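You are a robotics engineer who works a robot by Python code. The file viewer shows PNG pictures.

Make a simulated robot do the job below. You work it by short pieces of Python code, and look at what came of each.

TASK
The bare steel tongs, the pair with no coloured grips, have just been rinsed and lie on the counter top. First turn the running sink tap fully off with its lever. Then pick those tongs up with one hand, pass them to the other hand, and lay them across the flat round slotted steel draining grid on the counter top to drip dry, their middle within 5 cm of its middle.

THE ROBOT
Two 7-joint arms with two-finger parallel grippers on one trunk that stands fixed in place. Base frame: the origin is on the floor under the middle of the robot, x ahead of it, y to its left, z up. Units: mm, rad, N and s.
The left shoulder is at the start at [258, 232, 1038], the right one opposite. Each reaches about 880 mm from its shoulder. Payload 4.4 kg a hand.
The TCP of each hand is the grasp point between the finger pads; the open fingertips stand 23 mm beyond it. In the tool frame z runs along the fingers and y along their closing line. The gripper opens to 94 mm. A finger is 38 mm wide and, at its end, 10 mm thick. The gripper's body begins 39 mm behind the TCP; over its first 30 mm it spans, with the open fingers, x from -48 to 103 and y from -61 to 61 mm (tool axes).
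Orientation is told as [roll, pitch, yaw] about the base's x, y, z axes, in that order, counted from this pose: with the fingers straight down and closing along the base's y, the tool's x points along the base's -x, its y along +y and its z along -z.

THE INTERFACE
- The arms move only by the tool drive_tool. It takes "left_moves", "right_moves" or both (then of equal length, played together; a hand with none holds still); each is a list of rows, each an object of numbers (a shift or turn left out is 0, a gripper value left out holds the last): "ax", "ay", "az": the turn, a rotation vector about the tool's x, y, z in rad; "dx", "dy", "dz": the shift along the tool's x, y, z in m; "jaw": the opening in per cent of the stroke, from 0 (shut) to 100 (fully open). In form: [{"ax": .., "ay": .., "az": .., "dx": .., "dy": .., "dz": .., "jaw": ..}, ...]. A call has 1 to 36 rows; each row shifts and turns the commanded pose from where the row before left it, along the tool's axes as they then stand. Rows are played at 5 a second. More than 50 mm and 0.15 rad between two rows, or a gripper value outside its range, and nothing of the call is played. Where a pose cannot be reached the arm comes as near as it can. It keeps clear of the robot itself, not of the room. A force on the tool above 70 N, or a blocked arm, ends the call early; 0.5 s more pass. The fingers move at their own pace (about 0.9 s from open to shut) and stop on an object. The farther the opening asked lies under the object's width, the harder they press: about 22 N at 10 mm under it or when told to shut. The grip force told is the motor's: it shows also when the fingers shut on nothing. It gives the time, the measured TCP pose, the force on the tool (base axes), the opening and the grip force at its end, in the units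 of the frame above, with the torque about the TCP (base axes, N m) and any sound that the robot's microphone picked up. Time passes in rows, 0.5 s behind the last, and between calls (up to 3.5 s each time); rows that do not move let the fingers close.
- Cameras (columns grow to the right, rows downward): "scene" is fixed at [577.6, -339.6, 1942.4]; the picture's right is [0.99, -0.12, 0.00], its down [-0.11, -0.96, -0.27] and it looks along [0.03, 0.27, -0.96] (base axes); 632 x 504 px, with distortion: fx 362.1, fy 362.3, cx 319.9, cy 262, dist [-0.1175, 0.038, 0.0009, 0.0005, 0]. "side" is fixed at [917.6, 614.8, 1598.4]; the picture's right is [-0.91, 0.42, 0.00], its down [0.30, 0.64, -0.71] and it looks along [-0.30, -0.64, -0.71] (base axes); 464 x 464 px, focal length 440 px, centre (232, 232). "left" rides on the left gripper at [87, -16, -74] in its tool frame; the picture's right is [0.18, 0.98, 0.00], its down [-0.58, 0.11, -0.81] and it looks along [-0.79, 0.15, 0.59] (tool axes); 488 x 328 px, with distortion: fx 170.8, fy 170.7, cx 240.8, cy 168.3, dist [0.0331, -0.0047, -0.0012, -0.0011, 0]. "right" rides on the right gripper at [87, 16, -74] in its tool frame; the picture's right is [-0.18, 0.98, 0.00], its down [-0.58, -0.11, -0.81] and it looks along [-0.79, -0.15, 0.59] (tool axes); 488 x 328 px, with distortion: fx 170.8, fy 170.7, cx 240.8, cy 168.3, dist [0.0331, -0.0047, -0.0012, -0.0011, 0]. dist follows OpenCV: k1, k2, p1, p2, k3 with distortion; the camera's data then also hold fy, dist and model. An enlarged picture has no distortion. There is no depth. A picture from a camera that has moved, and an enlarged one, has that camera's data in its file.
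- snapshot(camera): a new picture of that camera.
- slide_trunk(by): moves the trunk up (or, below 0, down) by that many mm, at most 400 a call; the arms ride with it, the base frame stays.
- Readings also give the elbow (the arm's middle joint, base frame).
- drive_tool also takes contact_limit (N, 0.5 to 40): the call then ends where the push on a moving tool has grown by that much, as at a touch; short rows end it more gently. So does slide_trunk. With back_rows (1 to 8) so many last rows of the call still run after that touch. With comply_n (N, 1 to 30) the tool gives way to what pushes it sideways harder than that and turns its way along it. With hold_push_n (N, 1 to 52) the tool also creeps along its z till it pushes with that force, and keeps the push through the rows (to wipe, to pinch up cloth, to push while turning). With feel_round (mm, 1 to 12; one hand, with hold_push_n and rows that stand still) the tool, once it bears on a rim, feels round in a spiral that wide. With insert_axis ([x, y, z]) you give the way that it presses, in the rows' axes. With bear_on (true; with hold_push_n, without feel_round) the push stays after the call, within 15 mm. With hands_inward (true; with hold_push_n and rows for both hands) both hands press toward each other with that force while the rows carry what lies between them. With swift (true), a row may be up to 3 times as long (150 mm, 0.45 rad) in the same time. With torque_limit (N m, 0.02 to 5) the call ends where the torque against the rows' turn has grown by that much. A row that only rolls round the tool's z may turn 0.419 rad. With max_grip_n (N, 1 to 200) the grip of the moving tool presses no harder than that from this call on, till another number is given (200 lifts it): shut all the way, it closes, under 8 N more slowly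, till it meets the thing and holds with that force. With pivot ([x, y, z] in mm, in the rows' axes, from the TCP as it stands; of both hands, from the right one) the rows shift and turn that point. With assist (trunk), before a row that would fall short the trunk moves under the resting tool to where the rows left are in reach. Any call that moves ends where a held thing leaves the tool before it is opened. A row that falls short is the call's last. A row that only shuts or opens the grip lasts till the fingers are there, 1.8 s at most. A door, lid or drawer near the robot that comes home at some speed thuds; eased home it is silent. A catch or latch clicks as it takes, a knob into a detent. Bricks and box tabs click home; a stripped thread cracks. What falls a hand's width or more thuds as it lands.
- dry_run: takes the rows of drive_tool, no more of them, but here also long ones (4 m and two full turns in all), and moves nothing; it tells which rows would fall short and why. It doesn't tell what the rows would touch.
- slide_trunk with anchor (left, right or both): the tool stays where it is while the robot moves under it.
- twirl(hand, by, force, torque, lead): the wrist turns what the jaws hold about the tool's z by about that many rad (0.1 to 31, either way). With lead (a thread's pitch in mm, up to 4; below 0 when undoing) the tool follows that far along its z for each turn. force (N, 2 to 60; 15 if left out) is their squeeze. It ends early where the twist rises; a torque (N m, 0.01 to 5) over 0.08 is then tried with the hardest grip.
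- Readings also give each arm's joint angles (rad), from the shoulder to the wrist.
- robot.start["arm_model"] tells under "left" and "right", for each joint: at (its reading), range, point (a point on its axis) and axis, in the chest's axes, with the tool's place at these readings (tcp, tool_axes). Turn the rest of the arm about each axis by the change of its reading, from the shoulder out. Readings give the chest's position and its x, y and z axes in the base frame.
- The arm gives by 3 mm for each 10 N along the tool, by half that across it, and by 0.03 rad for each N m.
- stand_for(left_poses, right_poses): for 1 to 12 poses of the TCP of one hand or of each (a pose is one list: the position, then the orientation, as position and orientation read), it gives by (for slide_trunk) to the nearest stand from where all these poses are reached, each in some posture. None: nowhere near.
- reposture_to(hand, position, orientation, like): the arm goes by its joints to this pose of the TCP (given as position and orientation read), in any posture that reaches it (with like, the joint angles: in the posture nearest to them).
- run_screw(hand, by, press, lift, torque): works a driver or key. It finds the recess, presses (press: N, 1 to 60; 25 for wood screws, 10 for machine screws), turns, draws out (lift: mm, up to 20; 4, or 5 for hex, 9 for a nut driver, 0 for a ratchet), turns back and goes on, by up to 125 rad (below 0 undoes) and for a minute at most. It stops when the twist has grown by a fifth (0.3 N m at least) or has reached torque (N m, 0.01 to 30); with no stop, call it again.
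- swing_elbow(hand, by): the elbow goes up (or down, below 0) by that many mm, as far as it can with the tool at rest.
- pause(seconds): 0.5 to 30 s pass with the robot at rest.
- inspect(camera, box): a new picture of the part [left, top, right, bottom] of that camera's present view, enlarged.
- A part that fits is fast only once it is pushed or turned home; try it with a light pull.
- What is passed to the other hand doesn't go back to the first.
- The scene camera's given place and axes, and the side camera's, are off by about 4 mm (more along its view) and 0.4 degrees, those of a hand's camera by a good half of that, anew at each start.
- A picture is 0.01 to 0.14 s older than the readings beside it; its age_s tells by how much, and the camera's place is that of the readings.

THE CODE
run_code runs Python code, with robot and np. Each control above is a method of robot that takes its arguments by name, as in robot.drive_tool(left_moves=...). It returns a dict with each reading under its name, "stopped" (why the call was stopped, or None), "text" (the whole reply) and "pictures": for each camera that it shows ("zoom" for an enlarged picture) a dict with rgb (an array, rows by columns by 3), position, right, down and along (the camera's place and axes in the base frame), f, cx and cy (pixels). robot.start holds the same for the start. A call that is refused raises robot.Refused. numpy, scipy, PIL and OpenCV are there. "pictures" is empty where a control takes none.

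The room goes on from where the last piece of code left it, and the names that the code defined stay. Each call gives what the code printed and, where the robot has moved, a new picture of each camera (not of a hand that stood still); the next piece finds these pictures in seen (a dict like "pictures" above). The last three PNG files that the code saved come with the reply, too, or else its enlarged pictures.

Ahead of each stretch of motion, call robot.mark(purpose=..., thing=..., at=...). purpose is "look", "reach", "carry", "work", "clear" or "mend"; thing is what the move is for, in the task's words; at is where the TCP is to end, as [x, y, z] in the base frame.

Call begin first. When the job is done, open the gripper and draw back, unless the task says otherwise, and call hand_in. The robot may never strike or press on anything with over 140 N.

Request:
begin()

```text
The code runs in /workdir/runs/start0.
time_s: 0.0
left_position: [551.9, 260.5, 1176.5]
left_orientation: [0.0, 0.001, -0.001]
left_contact_force: [0.3, -0.5, -0.8]
left_ft_torque: [-0.02, -0.03, 0.01]
left_width: 94.0
left_gripper_force: 0.0
left_joint angles: [2.786, 1.63, -1.178, 2.077, 2.269, -2.011, 1.232]
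left_elbow: [432.0, 540.1, 1173.6]
right_position: [415.2, -196.2, 1180.8]
right_orientation: [0.001, 0.0, -0.002]
right_contact_force: [-0.4, -0.1, 0.5]
right_ft_torque: [0.0, 0.04, -0.02]
right_width: 94.5
right_gripper_force: 0.0
right_joint angles: [2.592, 1.367, -0.571, 2.316, -0.503, 2.011, -1.223]
right_elbow: [502.1, -484.2, 1170.0]
trunk travel left (down, up): [-38.0, 350.0]
chest position: [210.6, -0.5, 1028.3]
chest axes: [[0.7197, -0.0001, -0.6942], [0.0002, 1.0, 0.0], [0.6942, -0.0001, 0.7197]]
at 0 s; pictures: scene, right, left, side
```

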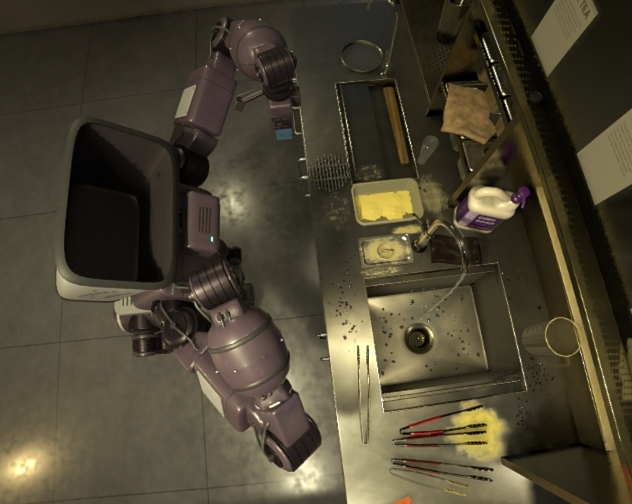

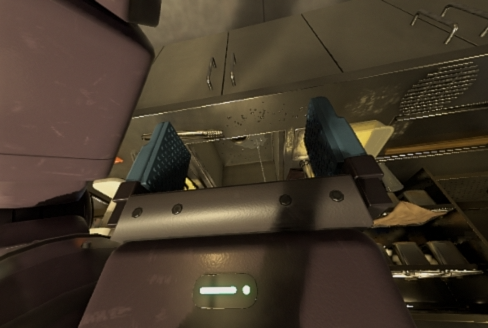

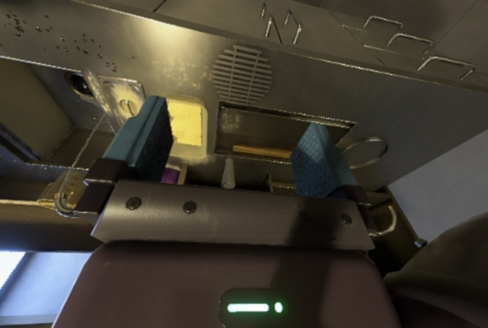

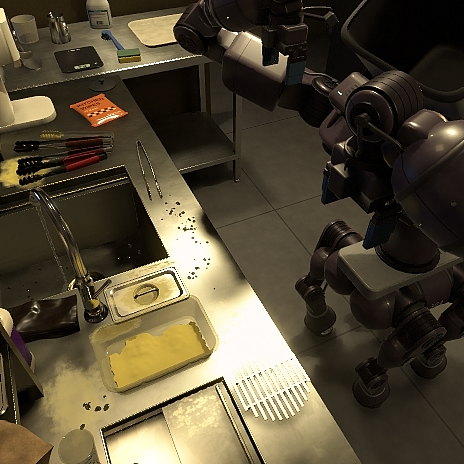

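```python
from PIL import Image
import json
print(robot.start.keys())
print(robot.start['arm_model'])
for k,v in robot.start['pictures'].items():
    print(k,{a:b for a,b in v.items() if a!='rgb'})
def zoom(cam,box,name):
    r=robot.inspect(camera=cam,box=box)
    p=r['pictures']['zoom']
    Image.fromarray(p['rgb']).save(name+'.png')
    print(name,p['rgb'].shape,{a:b for a,b in p.items() if a!='rgb'})
    return p
z1=zoom('scene',[390,200,490,300],'z1')
z2=zoom('side',[10,170,170,330],'z2')
z3=zoom('side',[60,260,130,330],'z3')
```

```text
dict_keys(['stopped', 'text', 'time_s', 'left_position', 'left_orientation', 'left_contact_force', 'left_ft_torque', 'left_width', 'left_gripper_force', 'left_joint angles', 'left_elbow', 'right_position', 'right_orientation', 'right_contact_force', 'right_ft_torque', 'right_width', 'right_gripper_force', 'right_joint angles', 'right_elbow', 'trunk travel left (down, up)', 'chest position', 'chest axes', 'pictures', 'arm_model'])
{'left': {'at': [2.78485, 1.63101, -1.17897, 2.07781, 2.26875, -2.0101, 1.23255], 'range': [[-1.15192, 2.96706], [-0.40143, 2.56563], [-2.56563, 2.56563], [0.03491, 2.51327], [-2.86234, 2.86234], [-2.00713, 2.00713], [-3.00197, 3.00197]], 'point': [[20.0, 170.8, 0.0], [27.6, 232.3, 40.4], [36.9, 329.1, 96.6], [57.3, 539.3, 255.0], [50.2, 461.1, 339.1], [31.6, 260.5, 460.0], [69.8, 260.5, 420.4]], 'axis': [[0.0, -0.9553, -0.2955], [-0.9371, -0.1032, 0.3336], [-0.083, -0.8622, -0.4997], [0.9956, -0.094, -0.003], [0.0791, 0.8538, -0.5146], [-0.6789, -0.3319, -0.655], [-0.6943, 0.0, 0.7197]], 'slides': [False, False, False, False, False, False, False], 'tcp': [144.1, 260.5, 343.4], 'tool_axes': [[-0.7197, 0.0, -0.6943], [-0.0001, 1.0, 0.0], [0.6943, 0.0, -0.7197]]}, 'right': {'at': [2.59112, 1.36624, -0.57142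, 2.31605, -0.50318, 2.00992, -1.22435], 'range': [[-1.15192, 2.96706], [-0.40143, 2.56563], [-2.56563, 2.56563], [0.03491, 2.51327], [-2.86234, 2.86234], [-2.00713, 2.00713], [-3.00197, 3.00197]], 'point': [[20.0, -170.8, 0.0], [31.4, -232.8, 38.7], [59.8, -313.1, 111.9], [111.2, -484.5, 306.0], [49.9, -396.3, 347.1], [-71.4, -196.2, 369.0], [-33.3, -196.2, 329.4]], 'axis': [[0.0, -0.9553, 0.2955], [0.8523, -0.1546, -0.4997], [0.2528, -0.7146, 0.6523], [-0.846, -0.4904, -0.2092], [-0.5164, 0.8513, 0.093], [-0.6773, -0.3396, -0.6527], [0.6939, 0.0001, -0.7201]], 'slides': [False, False, False, False, False, False, False], 'tcp': [41.0, -196.2, 252.3], 'tool_axes': [[-0.7201, 0.0001, -0.6939], [0.0, 1.0, 0.0001], [0.6939, 0.0001, -0.7201]]}}
scene {'position': array([ 577.6, -339.6, 1942.4]), 'right': array([ 0.9931, -0.1174,  0.    ]), 'down': array([-0.1131, -0.9567, -0.2683]), 'along': array([ 0.0315,  0.2664, -0.9633]), 'f': 362.1, 'cx': 319.9, 'cy': 262.0, 'fy': 362.3, 'dist': array([-0.1175,  0.038 ,  0.0009,  0.0005,  0.    ]), 'model': 'radial', 'age_s': 0.027}
right {'position': array([ 327.5, -180.3, 1255.3]), 'right': array([1.848e-01, 9.828e-01, 1.000e-04]), 'down': array([ 0.5811, -0.1092,  0.8065]), 'along': array([ 0.7926, -0.1489, -0.5913]), 'f': 170.8, 'cx': 240.8, 'cy': 168.3, 'fy': 170.7, 'dist': array([ 0.0331, -0.0047, -0.0012, -0.0011,  0.    ]), 'model': 'radial', 'age_s': 0.029}
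left {'position': array([ 466.1,  244.3, 1249.1]), 'right': array([-1.844e-01,  9.828e-01, -8.000e-04]), 'down': array([0.5814, 0.1098, 0.8062]), 'along': array([ 0.7924,  0.1483, -0.5916]), 'f': 170.8, 'cx': 240.8, 'cy': 168.3, 'fy': 170.7, 'dist': array([ 0.0331, -0.0047, -0.0012, -0.0011,  0.    ]), 'model': 'radial', 'age_s': 0.05}
side {'position': array([ 917.6,  614.8, 1598.4]), 'right': array([-0.9064,  0.4224,  0.    ]), 'down': array([ 0.298 ,  0.6395, -0.7087]), 'along': array([-0.2994, -0.6424, -0.7055]), 'f': 440.4, 'cx': 232.0, 'cy': 232.0, 'age_s': 0.051}
z1 (504, 632, 3) {'position': array([ 577.6, -339.6, 1942.4]), 'right': array([ 0.9931, -0.1174,  0.    ]), 'down': array([-0.1131, -0.9567, -0.2683]), 'along': array([ 0.0315,  0.2664, -0.9633]), 'f': 1778.1, 'cx': -286.6, 'cy': 313.4, 'age_s': 0.027}
z2 (464, 464, 3) {'position': array([ 917.6,  614.8, 1598.4]), 'right': array([-0.9064,  0.4224,  0.    ]), 'down': array([ 0.298 ,  0.6395, -0.7087]), 'along': array([-0.2994, -0.6424, -0.7055]), 'f': 1277.1, 'cx': 643.8, 'cy': 179.8, 'age_s': 0.051}
z3 (464, 464, 3) {'position': array([ 917.6,  614.8, 1598.4]), 'right': array([-0.9064,  0.4224,  0.    ]), 'down': array([ 0.298 ,  0.6395, -0.7087]), 'along': array([-0.2994, -0.6424, -0.7055]), 'f': 2919.1, 'cx': 1140.1, 'cy': -185.6, 'age_s': 0.051}
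at 0 s; pictures: z1.png, z2.png, z3.png
```

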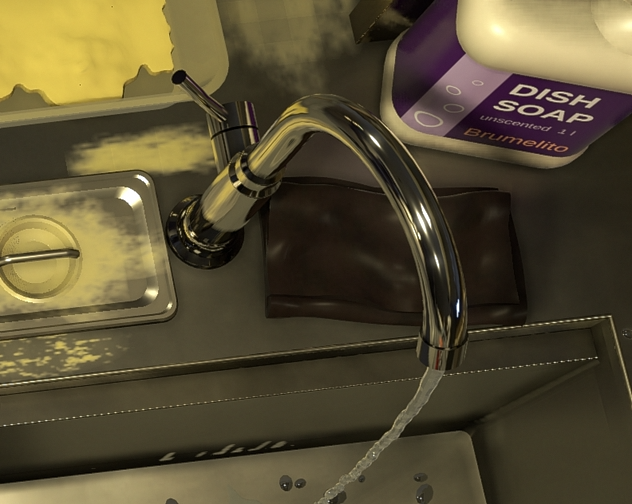

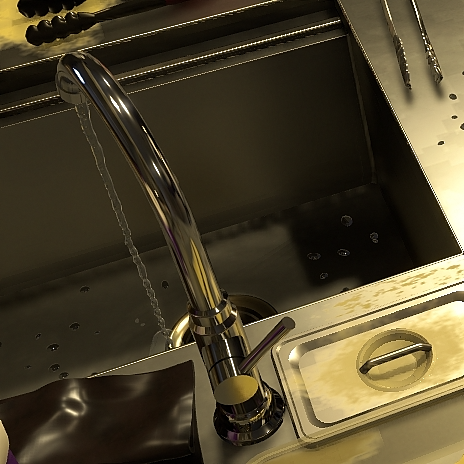

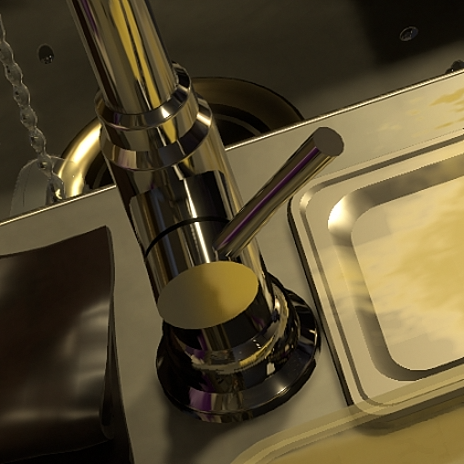

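```python
z4=zoom('scene',[400,205,450,255],'z4')
z5=zoom('scene',[320,335,420,455],'z5')
z6=zoom('side',[110,130,190,210],'z6')
```

```text
z4 (504, 632, 3) {'position': array([ 577.6, -339.6, 1942.4]), 'right': array([ 0.9931, -0.1174,  0.    ]), 'down': array([-0.1131, -0.9567, -0.2683]), 'along': array([ 0.0315,  0.2664, -0.9633]), 'f': 3581.7, 'cx': -737.8, 'cy': 574.2, 'age_s': 0.027}
z5 (504, 632, 3) {'position': array([ 577.6, -339.6, 1942.4]), 'right': array([ 0.9931, -0.1174,  0.    ]), 'down': array([-0.1131, -0.9567, -0.2683]), 'along': array([ 0.0315,  0.2664, -0.9633]), 'f': 1435.2, 'cx': 109.5, 'cy': -290.6, 'age_s': 0.027}
z6 (464, 464, 3) {'position': array([ 917.6,  614.8, 1598.4]), 'right': array([-0.9064,  0.4224,  0.    ]), 'down': array([ 0.298 ,  0.6395, -0.7087]), 'along': array([-0.2994, -0.6424, -0.7055]), 'f': 2554.2, 'cx': 707.6, 'cy': 591.6, 'age_s': 0.051}
at 0 s; pictures: z4.png, z5.png, z6.png
```

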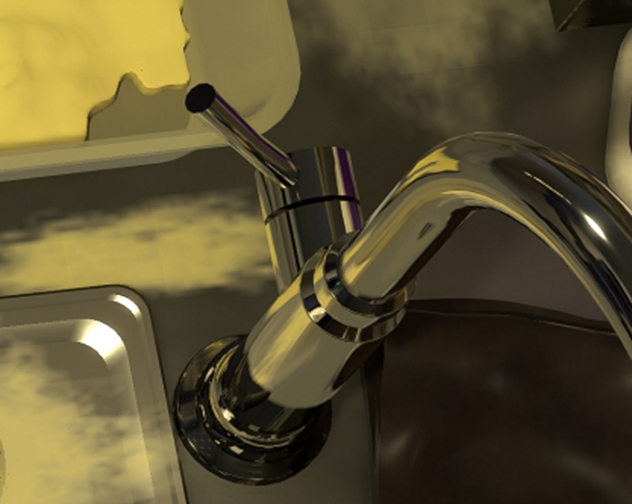

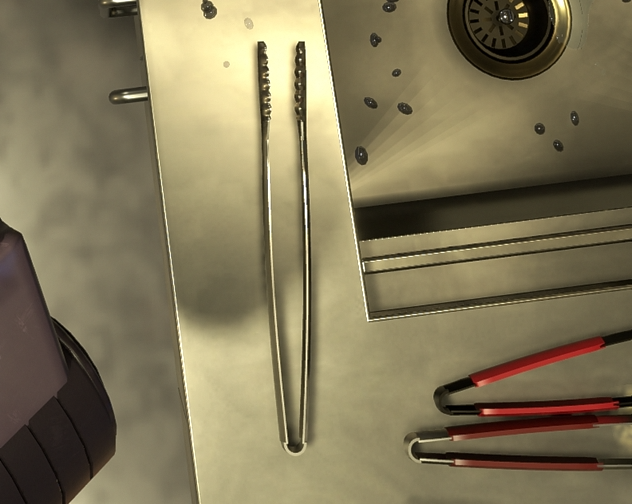

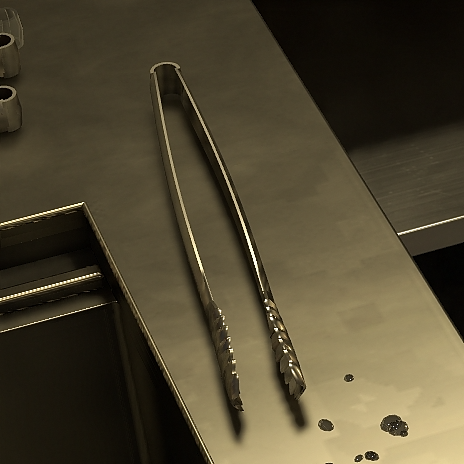

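```python
z7=zoom('scene',[290,135,370,210],'z7')
z8=zoom('side',[220,340,330,450],'z8')
z9=zoom('left',[30,60,190,230],'z9')
```

```text
z7 (504, 632, 3) {'position': array([ 577.6, -339.6, 1942.4]), 'right': array([ 0.9931, -0.1174,  0.    ]), 'down': array([-0.1131, -0.9567, -0.2683]), 'along': array([ 0.0315,  0.2664, -0.9633]), 'f': 2369.3, 'cx': 248.5, 'cy': 845.0, 'age_s': 0.027}
z8 (464, 464, 3) {'position': array([ 917.6,  614.8, 1598.4]), 'right': array([-0.9064,  0.4224,  0.    ]), 'down': array([ 0.298 ,  0.6395, -0.7087]), 'along': array([-0.2994, -0.6424, -0.7055]), 'f': 1857.6, 'cx': 50.6, 'cy': -455.6, 'age_s': 0.051}
z9 (327, 488, 3) {'position': array([ 466.1,  244.3, 1249.1]), 'right': array([-1.844e-01,  9.828e-01, -8.000e-04]), 'down': array([0.5814, 0.1098, 0.8062]), 'along': array([ 0.7924,  0.1483, -0.5916]), 'f': 333.2, 'cx': 476.4, 'cy': 207.6, 'age_s': 0.05}
at 0 s; pictures: z7.png, z8.png, z9.png
```

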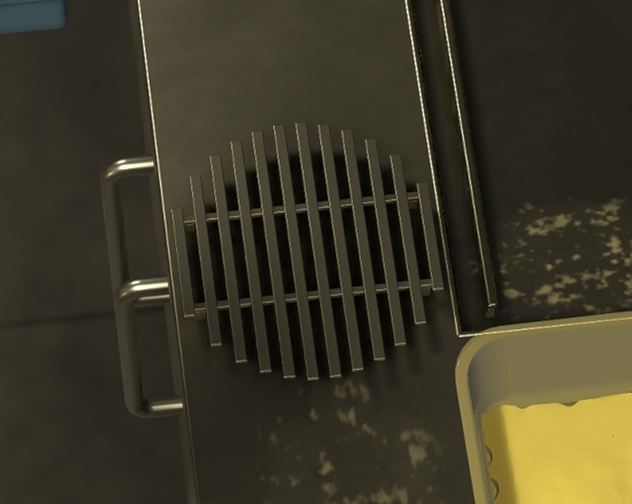

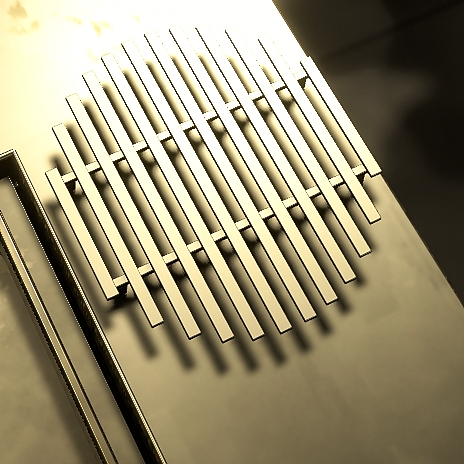

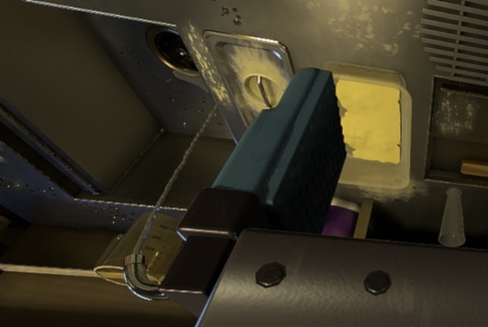

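```python
np.set_printoptions(precision=3,suppress=True)
import cv2
def ray(p,u,v):
    if 'dist' in p and p['dist'] is not None:
        K=np.array([[p['f'],0,p['cx']],[0,p.get('fy',p['f']),p['cy']],[0,0,1]])
        x,y=cv2.undistortPoints(np.array([[[u,v]]],float),K,np.array(p['dist']))[0,0]
    else:
        x,y=(u-p['cx'])/p['f'],(v-p['cy'])/p['f']
    d=x*np.array(p['right'])+y*np.array(p['down'])+np.array(p['along'])
    return np.array(p['position'],float),d/np.linalg.norm(d)
def tri(*obs):
    A=np.zeros((3,3));b=np.zeros(3);rs=[]
    for p,u,v in obs:
        o,d=ray(p,u,v);M=np.eye(3)-np.outer(d,d);A+=M;b+=M@o;rs.append((o,M))
    X=np.linalg.solve(A,b)
    return X,[round(float(np.linalg.norm(M@(X-o))),1) for o,M in rs]
def onz(p,u,v,z):
    o,d=ray(p,u,v);return o+d*(z-o[2])/d[2]
def proj(p,X):
    d=np.array(X,float)-p['position'];c=np.array([d@p['right'],d@p['down'],d@p['along']])
    if 'dist' in p:
        K=np.array([[p['f'],0,p['cx']],[0,p.get('fy',p['f']),p['cy']],[0,0,1]])
        return cv2.projectPoints(c[None],np.zeros(3),np.zeros(3),K,np.array(p['dist']))[0][0,0]
    return np.array([p['cx']+p['f']*c[0]/c[2],p['cy']+p['f']*c[1]/c[2]])
print('lever tip',tri((z4,199,98),(z3,328,141)))
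print('lever root',tri((z4,290,178),(z3,224,250)))
print('hub end top',tri((z4,307,148),(z3,200,263)))
print('spout',tri((z1,441,358),(z2,73,92)))
print('tongs hinge',tri((z5,295,452),(z6,165,64)))
print('tongs tip1 (near robot)',tri((z5,262,42),(z6,301,388)))
print('tongs tip2',tri((z5,301,42),(z6,238,402)))
print('sink corner',tri((z5,368,320),(z6,84,204)))
print('tray corner',tri((z7,459,335),(z8,14,151)))
print('grid a',tri((z7,177,209),(z8,376,175)))
print('grid b',tri((z7,189,316),(z8,306,59)))
print('grid c',tri((z7,422,183),(z8,112,297)))
print('grid d',tri((z7,437,290),(z8,51,171)))
```

```text
lever tip (array([905.462,  47.851, 951.661]), [0.7, 0.7])
lever root (array([942.601,  35.794, 907.068]), [0.2, 0.2])
hub end top (array([948.744,  42.719, 912.775]), [1.2, 1.2])
spout (array([ 991.907, -154.937, 1020.361]), [0.7, 0.7])
tongs hinge (array([ 681.972, -588.323,  819.652]), [1.2, 1.2])
tongs tip1 (near robot) (array([ 700.472, -304.426,  813.724]), [0.9, 0.9])
tongs tip2 (array([ 730.356, -307.938,  813.098]), [1.0, 1.0])
sink corner (array([ 751.284, -511.795,  798.344]), [1.4, 1.4])
tray corner (array([760.054, 240.586, 803.982]), [1.4, 1.4])
grid a (array([620.018, 324.975, 815.914]), [2.4, 2.4])
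grid b (array([619.136, 261.912, 815.417]), [2.1, 2.1])
grid c (array([751.501, 324.766, 817.161]), [2.0, 2.0])
grid d (array([750.814, 261.851, 815.541]), [1.9, 1.9])
at 0 s; pictures: none, as the robot has not moved
```

```python
za=zoom('side',[170,0,330,130],'za')
zb=zoom('side',[300,70,464,260],'zb')
zc=zoom('scene',[380,90,560,290],'zc')
```

```text
za (464, 464, 3) {'position': array([ 917.6,  614.8, 1598.4]), 'right': array([-0.906,  0.422,  0.   ]), 'down': array([ 0.298,  0.639, -0.709]), 'along': array([-0.299, -0.642, -0.706]), 'f': 1277.1, 'cx': 179.8, 'cy': 672.8, 'age_s': 0.051}
zb (464, 464, 3) {'position': array([ 917.6,  614.8, 1598.4]), 'right': array([-0.906,  0.422,  0.   ]), 'down': array([ 0.298,  0.639, -0.709]), 'along': array([-0.299, -0.642, -0.706]), 'f': 1075.5, 'cx': -102.6, 'cy': 395.6, 'age_s': 0.051}
zc (504, 632, 3) {'position': array([ 577.6, -339.6, 1942.4]), 'right': array([ 0.993, -0.117,  0.   ]), 'down': array([-0.113, -0.957, -0.268]), 'along': array([ 0.032,  0.266, -0.963]), 'f': 853.5, 'cx': -58.8, 'cy': 435.4, 'age_s': 0.027}
at 0 s; pictures: za.png, zb.png, zc.png
```

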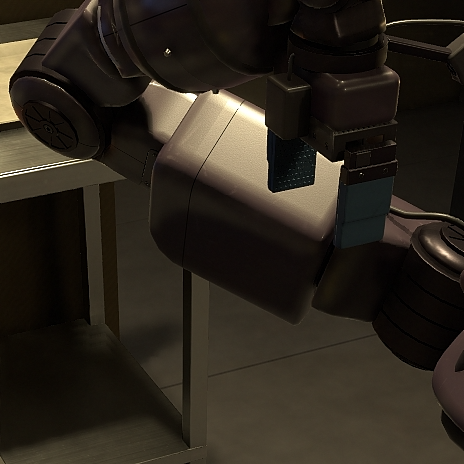

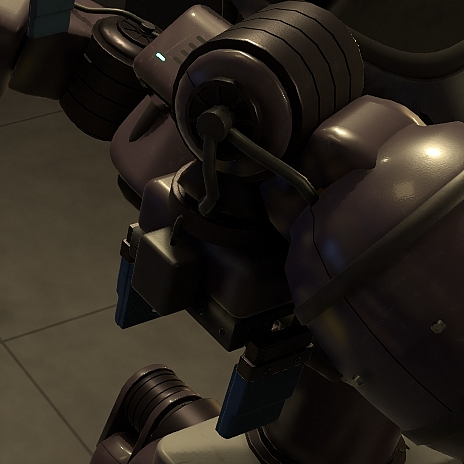

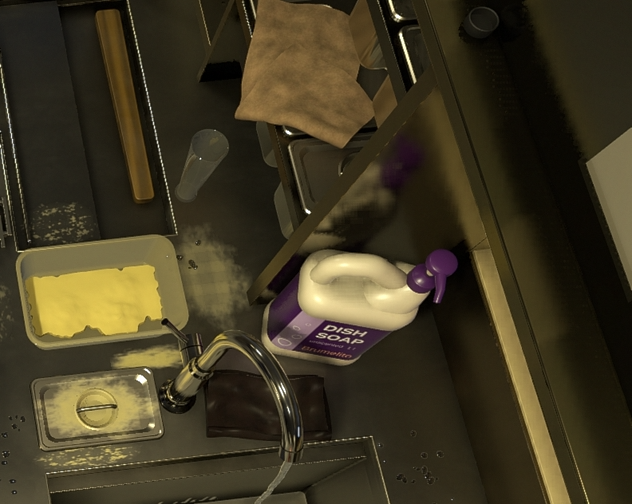

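```python
from scipy.spatial.transform import Rotation as Rot, Slerp
def big(p,s=2,gamma=0.7):
    im=cv2.resize(p['rgb'],None,fx=s,fy=s,interpolation=cv2.INTER_CUBIC)
    return (255*(im/255.)**gamma).astype(np.uint8)
def draw(im,p,pts,s=2,col=(0,255,0)):
    for X in pts:
        u,v=proj(p,X); cv2.circle(im,(int(round(u*s)),int(round(v*s))),1,col,-1)
def circ(c,n,r,k=40):
    n=np.array(n,float);n/=np.linalg.norm(n);a=np.cross(n,[0.3,0.1,1]);a/=np.linalg.norm(a);b=np.cross(n,a)
    return [np.array(c)+r*(np.cos(t)*a+np.sin(t)*b) for t in np.linspace(0,2*np.pi,k)]
print('base',tri((z4,253,410),(z3,238,356)))
print('collar',tri((z4,362,282),(z3,152,120)))
o,d=ray(z3,208,295); hub=o+d*(43-o[1])/d[1]; print('hub end',hub)
for p,n in((z3,'o1'),(z4,'o2')):
    im=big(p)
    draw(im,p,circ(hub,[0,1,0],15))
    draw(im,p,circ(hub-[0,17,0],[0,1,0],15),col=(255,0,0))
    draw(im,p,[np.array([905.5,47.9,951.7])*(1-t)+t*np.array([942.6,35.8,907.1]) for t in np.linspace(0,1.25,21)],col=(0,255,255))
    Image.fromarray(im).save(n+'.png')
```

```text
base (array([951.296,  -6.845, 802.863]), [0.5, 0.5])
collar (array([951.135,  -6.148, 924.596]), [0.2, 0.2])
hub end [950.858  43.    898.802]
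at 0 s; pictures: o1.png, o2.png
```

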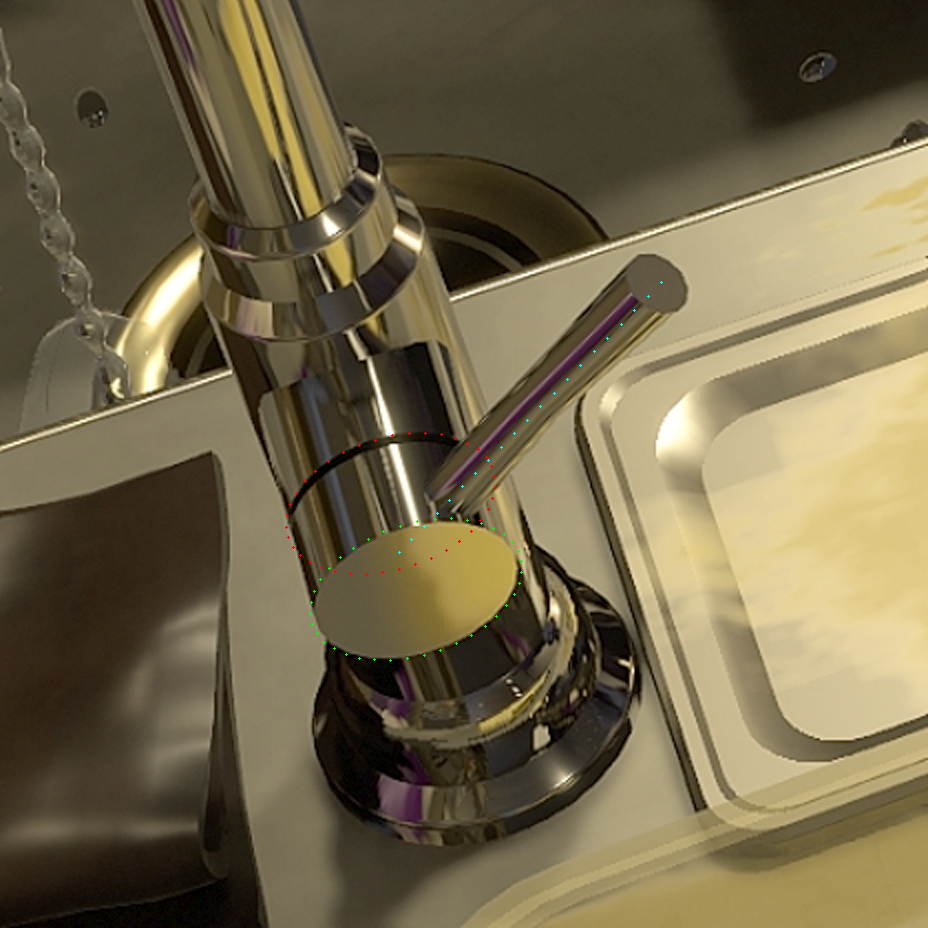

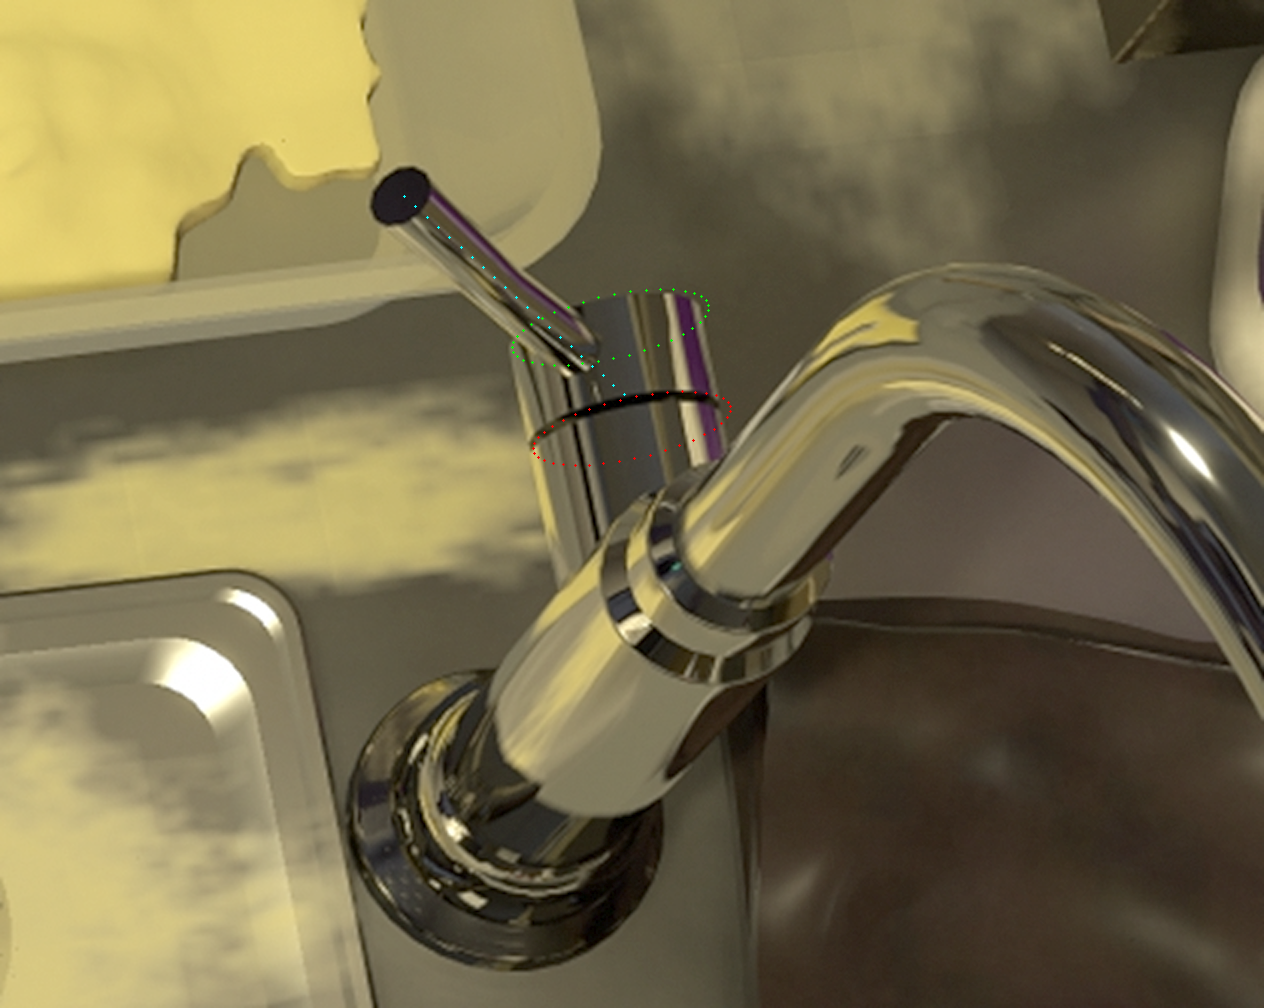

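```python
zd=zoom('side',[80,255,230,405],'zd')
ze=zoom('scene',[340,170,440,275],'ze')
R0=np.diag([-1.,1,-1])
def o2R(o): return Rot.from_euler('xyz',o).as_matrix()@R0
def R2o(R): return Rot.from_matrix(R@R0).as_euler('xyz')
def mkR(z,x):
    z=np.array(z,float);z/=np.linalg.norm(z);x=np.array(x,float);x-=z*(x@z);x/=np.linalg.norm(x)
    return np.column_stack([x,np.cross(z,x),z])
def dirv(head,down):
    h,d=np.radians([head,down]);return np.array([np.cos(h)*np.cos(d),np.sin(h)*np.cos(d),-np.sin(d)])
last=robot.start
def pose(h): return np.array(last[h+'_position'],float),o2R(last[h+'_orientation'])
def rows_from(p,R,poses):
    rows=[]
    for q in poses:
        p2,R2=q[0],q[1]
        d=R.T@(p2-p)/1000;a=Rot.from_matrix(R.T@R2).as_rotvec()
        row=dict(dx=float(d[0]),dy=float(d[1]),dz=float(d[2]),ax=float(a[0]),ay=float(a[1]),az=float(a[2]))
        if len(q)>2 and q[2] is not None: row['jaw']=float(q[2])
        rows.append(row);p,R=p2,R2
    return rows
def ease(n,a=0.25):
    t=(np.arange(n)+.5)/n;v=np.minimum(1,np.minimum(t,1-t)/a+0.1);return np.cumsum(v)/v.sum()
def bez(P,s):
    P=[np.array(x,float) for x in P]
    T=np.linspace(0,1,400)[:,None];Q=[np.tile(x,(400,1)) for x in P]
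    while len(Q)>1: Q=[(1-T)*a+T*b for a,b in zip(Q[:-1],Q[1:])]
    C=Q[0];L=np.r_[0,np.cumsum(np.linalg.norm(np.diff(C,axis=0),axis=1))]
    if L[-1]<1e-9: return np.tile(P[0],(len(s),1))
    return np.column_stack([np.interp(np.array(s)*L[-1],L,C[:,i]) for i in range(3)])
def path(P,Ra,Rb,n,j0=None,j1=None,r0=0,r1=1):
    s=ease(n);X=bez(P,s);rv=Rot.from_matrix(Ra.T@Rb).as_rotvec();out=[]
    for si,x in zip(s,X):
        u=np.clip((si-r0)/(r1-r0),0,1)
        out.append((x,Ra@Rot.from_rotvec(rv*u).as_matrix(),None if j1 is None else float(np.clip(j0+(j1-j0)*min(1,si/0.8),0,100))))
    return out
def stat(rows):
    return len(rows),round(max(np.linalg.norm([r['dx'],r['dy'],r['dz']]) for r in rows)*1000,1),round(max(np.linalg.norm([r['ax'],r['ay'],r['az']]) for r in rows),3)
Rpush=mkR(dirv(-15,42),[0,0,-1])
ctool=np.array([-19,0,23.])
pc=np.array([909.9,45.3,939.7])-Rpush@ctool
pe=np.array([950,45.3,956.5])-Rpush@ctool
ppre=pc+[-50,5,18]
print(pc,pe,ppre)
pL,RL=pose('left');pR,RR=pose('right')
RhL=mkR([0,-1,0],[0,0,-1]); RhR=mkR([0,1,0],[0,0,1])
Rplace=mkR([0,0,-1],dirv(110,0))
L=path([pL,ppre],RL,Rpush,6)+[(pc,Rpush),(pe,Rpush),(ppre,Rpush)]+path([ppre,[650,60,1050]],Rpush,RhL,6)+[(np.array([650,-40,1050.]),RhL)]+path([[650,-40,1050],[685,293,900]],RhL,Rplace,6)+[(np.array([685,293,840.]),Rplace)]
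print(robot.dry_run(left_moves=rows_from(pL,RL,L))['text'])
Rpick=mkR([0,0,-1],[33,282,0])
Rr=path([pR,[696,-470,900]],RR,Rpick,6)+[(np.array([696,-470,826.]),Rpick),(np.array([696,-470,900.]),Rpick)]+path([[696,-470,900],[650,-70,1000]],Rpick,RhR,6)
print(robot.dry_run(right_moves=rows_from(pR,RR,Rr))['text'])
```

```text
zd (464, 464, 3) {'position': array([ 917.6,  614.8, 1598.4]), 'right': array([-0.906,  0.422,  0.   ]), 'down': array([ 0.298,  0.639, -0.709]), 'along': array([-0.299, -0.642, -0.706]), 'f': 1362.2, 'cx': 470.2, 'cy': -71.1, 'age_s': 0.051}
ze (504, 632, 3) {'position': array([ 577.6, -339.6, 1942.4]), 'right': array([ 0.993, -0.117,  0.   ]), 'down': array([-0.113, -0.957, -0.268]), 'along': array([ 0.032,  0.266, -0.963]), 'f': 1706.3, 'cx': -20.2, 'cy': 442.3, 'age_s': 0.027}
[881.11   53.014 940.97 ] [921.21   53.014 957.77 ] [831.11   58.014 958.97 ]
every row is in reach
every row is in reach
at 0 s; pictures: scene, side, zd.png, ze.png
```

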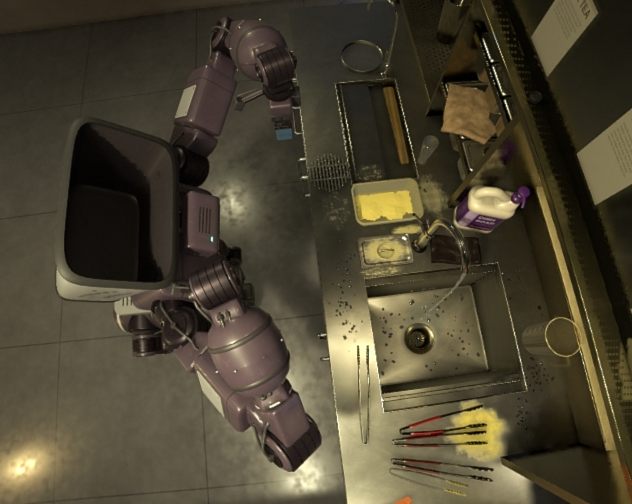

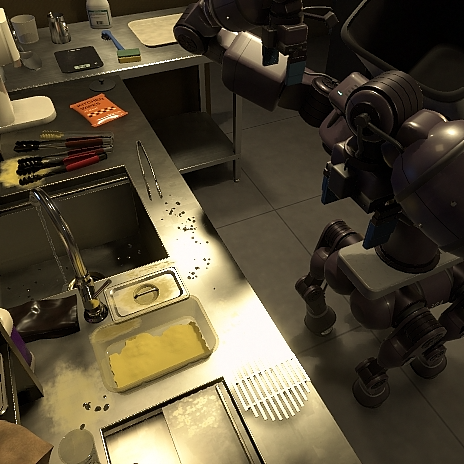

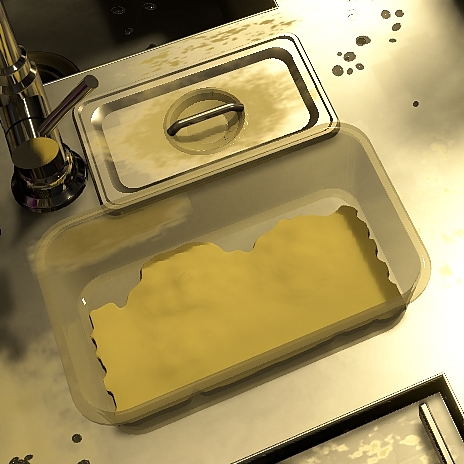

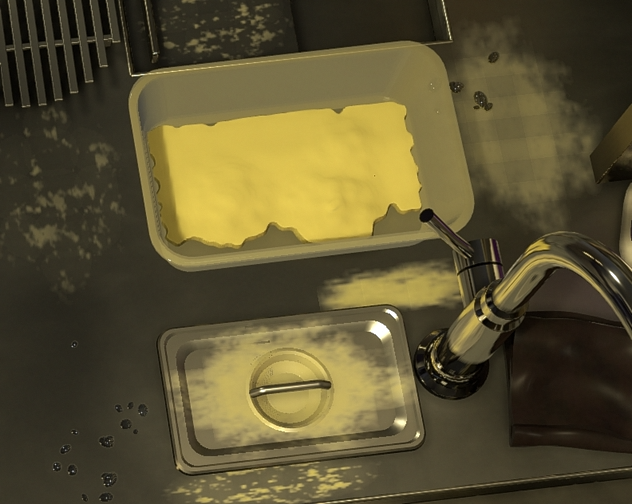

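```python
print('tub corners',tri((ze,136,80),(zd,426,290)),tri((ze,166,263),(zd,361,131)),tri((ze,433,48),(zd,91,423)))
AM=robot.start['arm_model']
def fk(h,q,cp=None,ca=None):
    m=AM[h];cp=np.array(last['chest position']) if cp is None else cp;ca=np.array(last['chest axes']).T if ca is None else ca
    R=np.eye(3);t=np.zeros(3);pts=[];axs=[]
    for i in range(7):
        a=np.array(m['axis'][i]);p=np.array(m['point'][i])
        pts.append(cp+ca@(R@p+t));axs.append(ca@R@a)
        Ri=Rot.from_rotvec(a*(q[i]-m['at'][i])).as_matrix()
        t=t+R@(p-Ri@p);R=R@Ri
    return cp+ca@(R@np.array(m['tcp'])+t),ca@R@np.array(m['tool_axes']).T,pts,axs
def ik(h,q,p,R):
    q=np.array(q,float);rg=np.array(AM[h]['range'])
    for it in range(60):
        x,Rx,pts,axs=fk(h,q)
        e=np.r_[(p-x)/1000,0.3*Rot.from_matrix(R@Rx.T).as_rotvec()]
        J=np.array([np.r_[np.cross(a,x-pp)/1000,0.3*a] for a,pp in zip(axs,pts)]).T
        dq=J.T@np.linalg.solve(J@J.T+1e-4*np.eye(6),e)
        q=np.clip(q+dq*min(1,0.1/max(1e-9,abs(dq).max())),rg[:,0],rg[:,1])
    return q,np.linalg.norm(e),pts
for h,PP in (('left',L),('right',Rr)):
    q=last[h+'_joint angles']
    for w in PP:
        q,e,pts=ik(h,q,w[0],w[1]);print(h,w[0].round(),q.round(2),round(e,4),pts[3].round(),pts[5].round())
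```

```text
tub corners (array([755.943, 210.331, 854.18 ]), [2.7, 2.7]) (array([751.92 ,  75.763, 848.467]), [3.4, 3.4]) (array([964.293, 209.054, 858.607]), [0.2, 0.2])
left [ 577.  242. 1157.] [ 2.74  1.6  -1.19  2.09  2.16 -1.92  1.2 ] 0.0 [ 441.  532. 1170.] [ 565.  244. 1319.]
left [ 634.  201. 1112.] [ 2.65  1.51 -1.23  2.11  1.9  -1.72  1.15] 0.0 [ 473.  514. 1162.] [ 595.  207. 1270.]
left [ 692.  159. 1068.] [ 2.56  1.41 -1.28  2.1   1.63 -1.54  1.15] 0.0 [ 508.  491. 1148.] [ 627.  172. 1216.]
left [ 749.  118. 1023.] [ 2.47  1.3  -1.34  2.04  1.34 -1.37  1.17] 0.0 [ 543.  462. 1126.] [ 661.  137. 1158.]
left [806.  76. 978.] [ 2.38  1.17 -1.4   1.94  1.05 -1.21  1.2 ] 0.0 [ 575.  428. 1096.] [ 698.  104. 1095.]
left [831.  58. 959.] [ 2.34  1.11 -1.42  1.87  0.93 -1.14  1.22] 0.0 [ 587.  412. 1081.] [ 715.   89. 1067.]
left [881.  53. 941.] [ 2.32  1.03 -1.43  1.69  0.93 -1.05  1.14] 0.0 [ 600.  389. 1068.] [ 765.   84. 1049.]
left [921.  53. 958.] [ 2.34  0.98 -1.43  1.52  1.01 -1.    1.01] 0.0 [ 608.  370. 1073.] [ 805.   84. 1066.]
left [831.  58. 959.] [ 2.34  1.11 -1.42  1.87  0.93 -1.13  1.22] 0.0 [ 587.  412. 1082.] [ 715.   89. 1067.]
left [815.  58. 967.] [ 2.32  1.17 -1.4   1.95  0.91 -1.03  1.19] 0.0 [ 575.  432. 1080.] [ 699.  108. 1068.]
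left [778.  59. 986.] [ 2.27  1.3  -1.35  2.08  0.9  -0.74  1.09] 0.0 [ 546.  473. 1076.] [ 671.  149. 1067.]
left [ 741.   59. 1004.] [ 2.24  1.4  -1.34  2.15  0.97 -0.42  0.93] 0.0 [ 519.  502. 1078.] [ 654.  183. 1062.]
left [ 703.   59. 1023.] [ 2.59  1.47 -1.81  2.18  1.27  0.05  0.58] 0.0 [ 494.  508. 1136.] [ 648.  208. 1056.]
left [ 666.   60. 1042.] [ 2.82  1.46 -2.12  2.18  0.95  0.45  0.8 ] 0.0 [ 484.  502. 1171.] [ 648.  221. 1051.]
left [ 650.   60. 1050.] [ 2.83  1.46 -2.13  2.17  0.88  0.57  0.82] 0.0 [ 484.  501. 1172.] [ 650.  222. 1050.]
left [ 650.  -40. 1050.] [ 2.67  1.22 -1.89  2.13  1.22  0.41  0.53] 0.0 [ 550.  435. 1162.] [ 650.  122. 1050.]
left [ 653.  -10. 1037.] [ 2.82  1.27 -2.07  2.15  1.03  0.38  0.75] 0.0 [ 526.  447. 1191.] [ 649.  150. 1059.]
left [ 660.   58. 1006.] [ 2.97  1.39 -2.23  2.16  0.07  0.35  1.72] 0.0045 [ 487.  481. 1203.] [ 651.  204. 1074.]
left [668. 127. 975.] [ 2.97  1.5  -2.2   2.14 -0.71  0.59  2.45] 0.0 [ 461.  511. 1188.] [ 656.  241. 1089.]
left [675. 195. 944.] [ 2.97  1.55 -2.21  2.1  -1.02  0.88  2.67] 0.0 [ 449.  523. 1179.] [ 665.  267. 1089.]
left [682. 263. 913.] [ 2.97  1.55 -2.27  2.06 -1.22  1.12  2.76] 0.0 [ 449.  525. 1177.] [ 678.  286. 1074.]
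left [685. 293. 900.] [ 2.97  1.54 -2.32  2.03 -1.3   1.21  2.79] 0.0 [ 452.  522. 1178.] [ 685.  293. 1062.]
left [685. 293. 840.] [ 2.85  1.49 -2.35  2.03 -1.38  1.06  2.82] 0.0 [ 472.  513. 1165.] [ 685.  293. 1002.]
right [ 440. -221. 1156.] [ 2.48  1.5  -0.58  2.35 -0.59  2.01 -1.25] 0.0001 [ 473. -521. 1148.] [ 440. -221. 1318.]
right [ 498. -277. 1098.] [ 2.19  1.79 -0.61  2.35 -0.85  1.92 -1.35] 0.0 [ 388. -575. 1122.] [ 498. -277. 1260.]
right [ 556. -333. 1040.] [ 2.    1.96 -0.75  2.28 -1.07  1.75 -1.36] 0.0 [ 334. -589. 1126.] [ 556. -333. 1202.]
right [ 613. -389.  983.] [ 1.86  1.97 -0.89  2.13 -1.24  1.6  -1.24] 0.0 [ 331. -591. 1123.] [ 613. -389. 1145.]
right [ 671. -446.  925.] [ 1.77  1.9  -0.98  1.91 -1.35  1.5  -1.09] 0.0 [ 356. -590. 1104.] [ 671. -446. 1087.]
right [ 696. -470.  900.] [ 1.75  1.85 -1.01  1.8  -1.38  1.47 -1.02] 0.0 [ 371. -588. 1091.] [ 696. -470. 1062.]
right [ 696. -470.  826.] [ 1.65  1.81 -1.08  1.8  -1.45  1.31 -1.  ] 0.0 [ 381. -588. 1073.] [ 696. -470.  988.]
right [ 696. -470.  900.] [ 1.75  1.85 -1.01  1.8  -1.38  1.47 -1.02] 0.0 [ 371. -588. 1091.] [ 696. -470. 1062.]
right [ 692. -434.  909.] [ 1.76  1.85 -1.    1.84 -1.26  1.42 -1.  ] 0.0 [ 370. -588. 1093.] [ 691. -457. 1069.]
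right [ 682. -352.  929.] [ 1.76  1.84 -0.97  1.92 -0.99  1.24 -0.98] 0.0 [ 373. -587. 1092.] [ 679. -424. 1074.]
right [ 673. -270.  950.] [ 1.75  1.8  -0.94  2.01 -0.75  1.02 -1.01] 0.0 [ 386. -585. 1083.] [ 669. -385. 1065.]
right [ 664. -188.  971.] [ 1.72  1.7  -0.9   2.1  -0.53  0.77 -1.1 ] 0.0 [ 414. -577. 1058.] [ 660. -333. 1043.]
right [ 654. -106.  991.] [ 1.65  1.5  -0.82  2.15 -0.36  0.52 -1.25] 0.0 [ 460. -554. 1004.] [ 653. -266. 1014.]
right [ 650.  -70. 1000.] [ 1.61  1.38 -0.77  2.16 -0.32  0.43 -1.32] 0.0 [ 483. -534.  968.] [ 650. -232. 1000.]
at 0 s; pictures: none, as the robot has not moved
```

```python
def go(left=None,right=None,**kw):
    global last
    a={}
    if left is not None: a['left_moves']=rows_from(*pose('left'),left);print('L',stat(a['left_moves']))
    if right is not None: a['right_moves']=rows_from(*pose('right'),right);print('R',stat(a['right_moves']))
    r=robot.drive_tool(**a,**kw);last={**last,**r};print(r['text']);return r
robot.mark(purpose='reach',thing='sink tap lever',at=[float(x) for x in ppre])
r=go(left=path([pL,ppre+[-120,60,60],ppre],RL,Rpush,15,100,0))
```

```text
L (15, np.float64(34.1), np.float64(0.073))
time_s: 3.4
left_position: [834.0, 59.4, 959.1]
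left_orientation: [-0.004, -0.837, -0.261]
left_contact_force: [0.6, 0.1, 0.0]
left_ft_torque: [-0.04, 0.01, -0.02]
left_width: 0.0
left_gripper_force: 15.2
left_joint angles: [2.335, 1.105, -1.403, 1.869, 0.929, -1.14, 1.213]
left_elbow: [589.2, 411.3, 1077.7]
right_position: [415.1, -196.3, 1180.9]
right_orientation: [0.001, 0.0, -0.002]
right_contact_force: [0.2, 0.9, -0.5]
right_ft_torque: [-0.03, -0.02, -0.01]
right_width: 94.5
right_gripper_force: 0.2
right_joint angles: [2.597, 1.365, -0.571, 2.314, -0.499, 2.012, -1.22]
right_elbow: [503.2, -485.1, 1171.7]
left joints allow a turn about the tool's z of: [4.538, -3.142]
trunk travel left (down, up): [-38.0, 350.0]
chest position: [211.1, -0.2, 1027.5]
chest axes: [[0.7176, 0.0, -0.6965], [0.0, 1.0, 0.0], [0.6965, 0.0, 0.7176]]
at 3 s; pictures: scene, left, side
```

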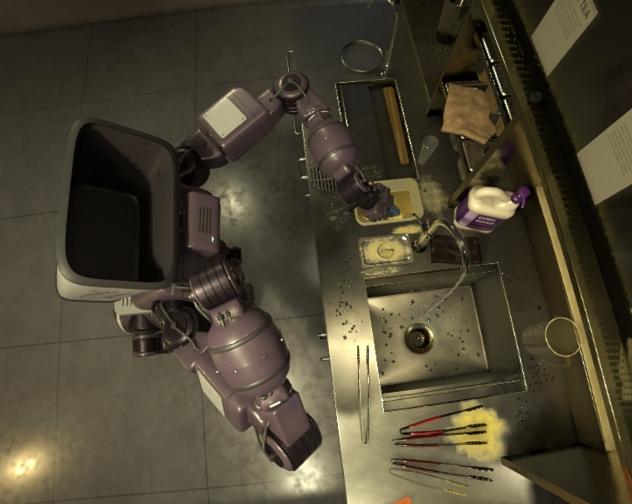

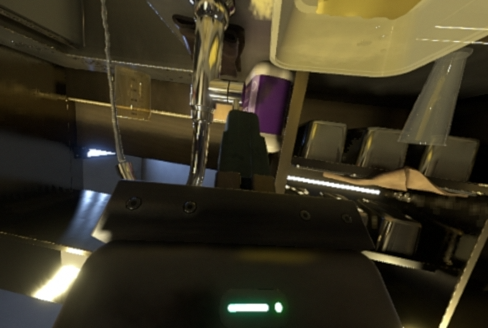

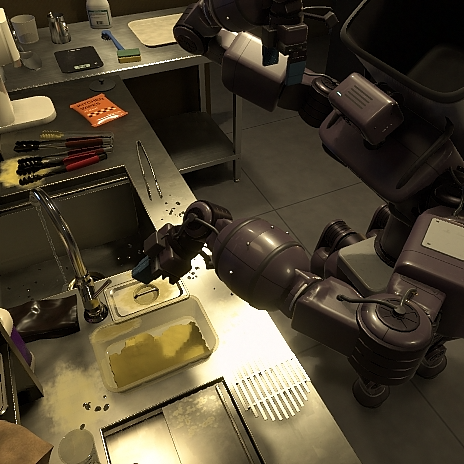

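```python
def insp(cam,box): return robot.inspect(camera=cam,box=box)['pictures']['zoom']
def seg(a,b,k=15): return [np.array(a,float)*(1-t)+t*np.array(b,float) for t in np.linspace(0,1,k)]
def tipbox(h,w=0):
    p,R=pose(h);out=[]
    for s in(-1,1):
        c=[[-19,s*w/2,23],[19,s*w/2,23],[19,s*(w/2+10),23],[-19,s*(w/2+10),23]]
        for i in range(4): out+=seg(p+R@np.array(c[i]),p+R@np.array(c[(i+1)%4]))
    return out
a1=insp('left',[180,50,300,150]);a2=insp('side',[75,245,165,335]);a3=insp('scene',[380,195,440,255])
for p,n in((a1,'o1'),(a2,'o2'),(a3,'o3')):
    im=big(p)
    draw(im,p,circ(hub,[0,1,0],14.5))
    draw(im,p,circ(hub-[0,17,0],[0,1,0],14.5),col=(255,0,0))
    draw(im,p,seg([905.5,47.9,951.7],[942.6,35.8,907.1]),col=(0,255,255))
    draw(im,p,tipbox('left'),col=(255,0,255))
    Image.fromarray(im).save(n+'.png')
```

```text
at 3 s; pictures: o1.png, o2.png, o3.png
```

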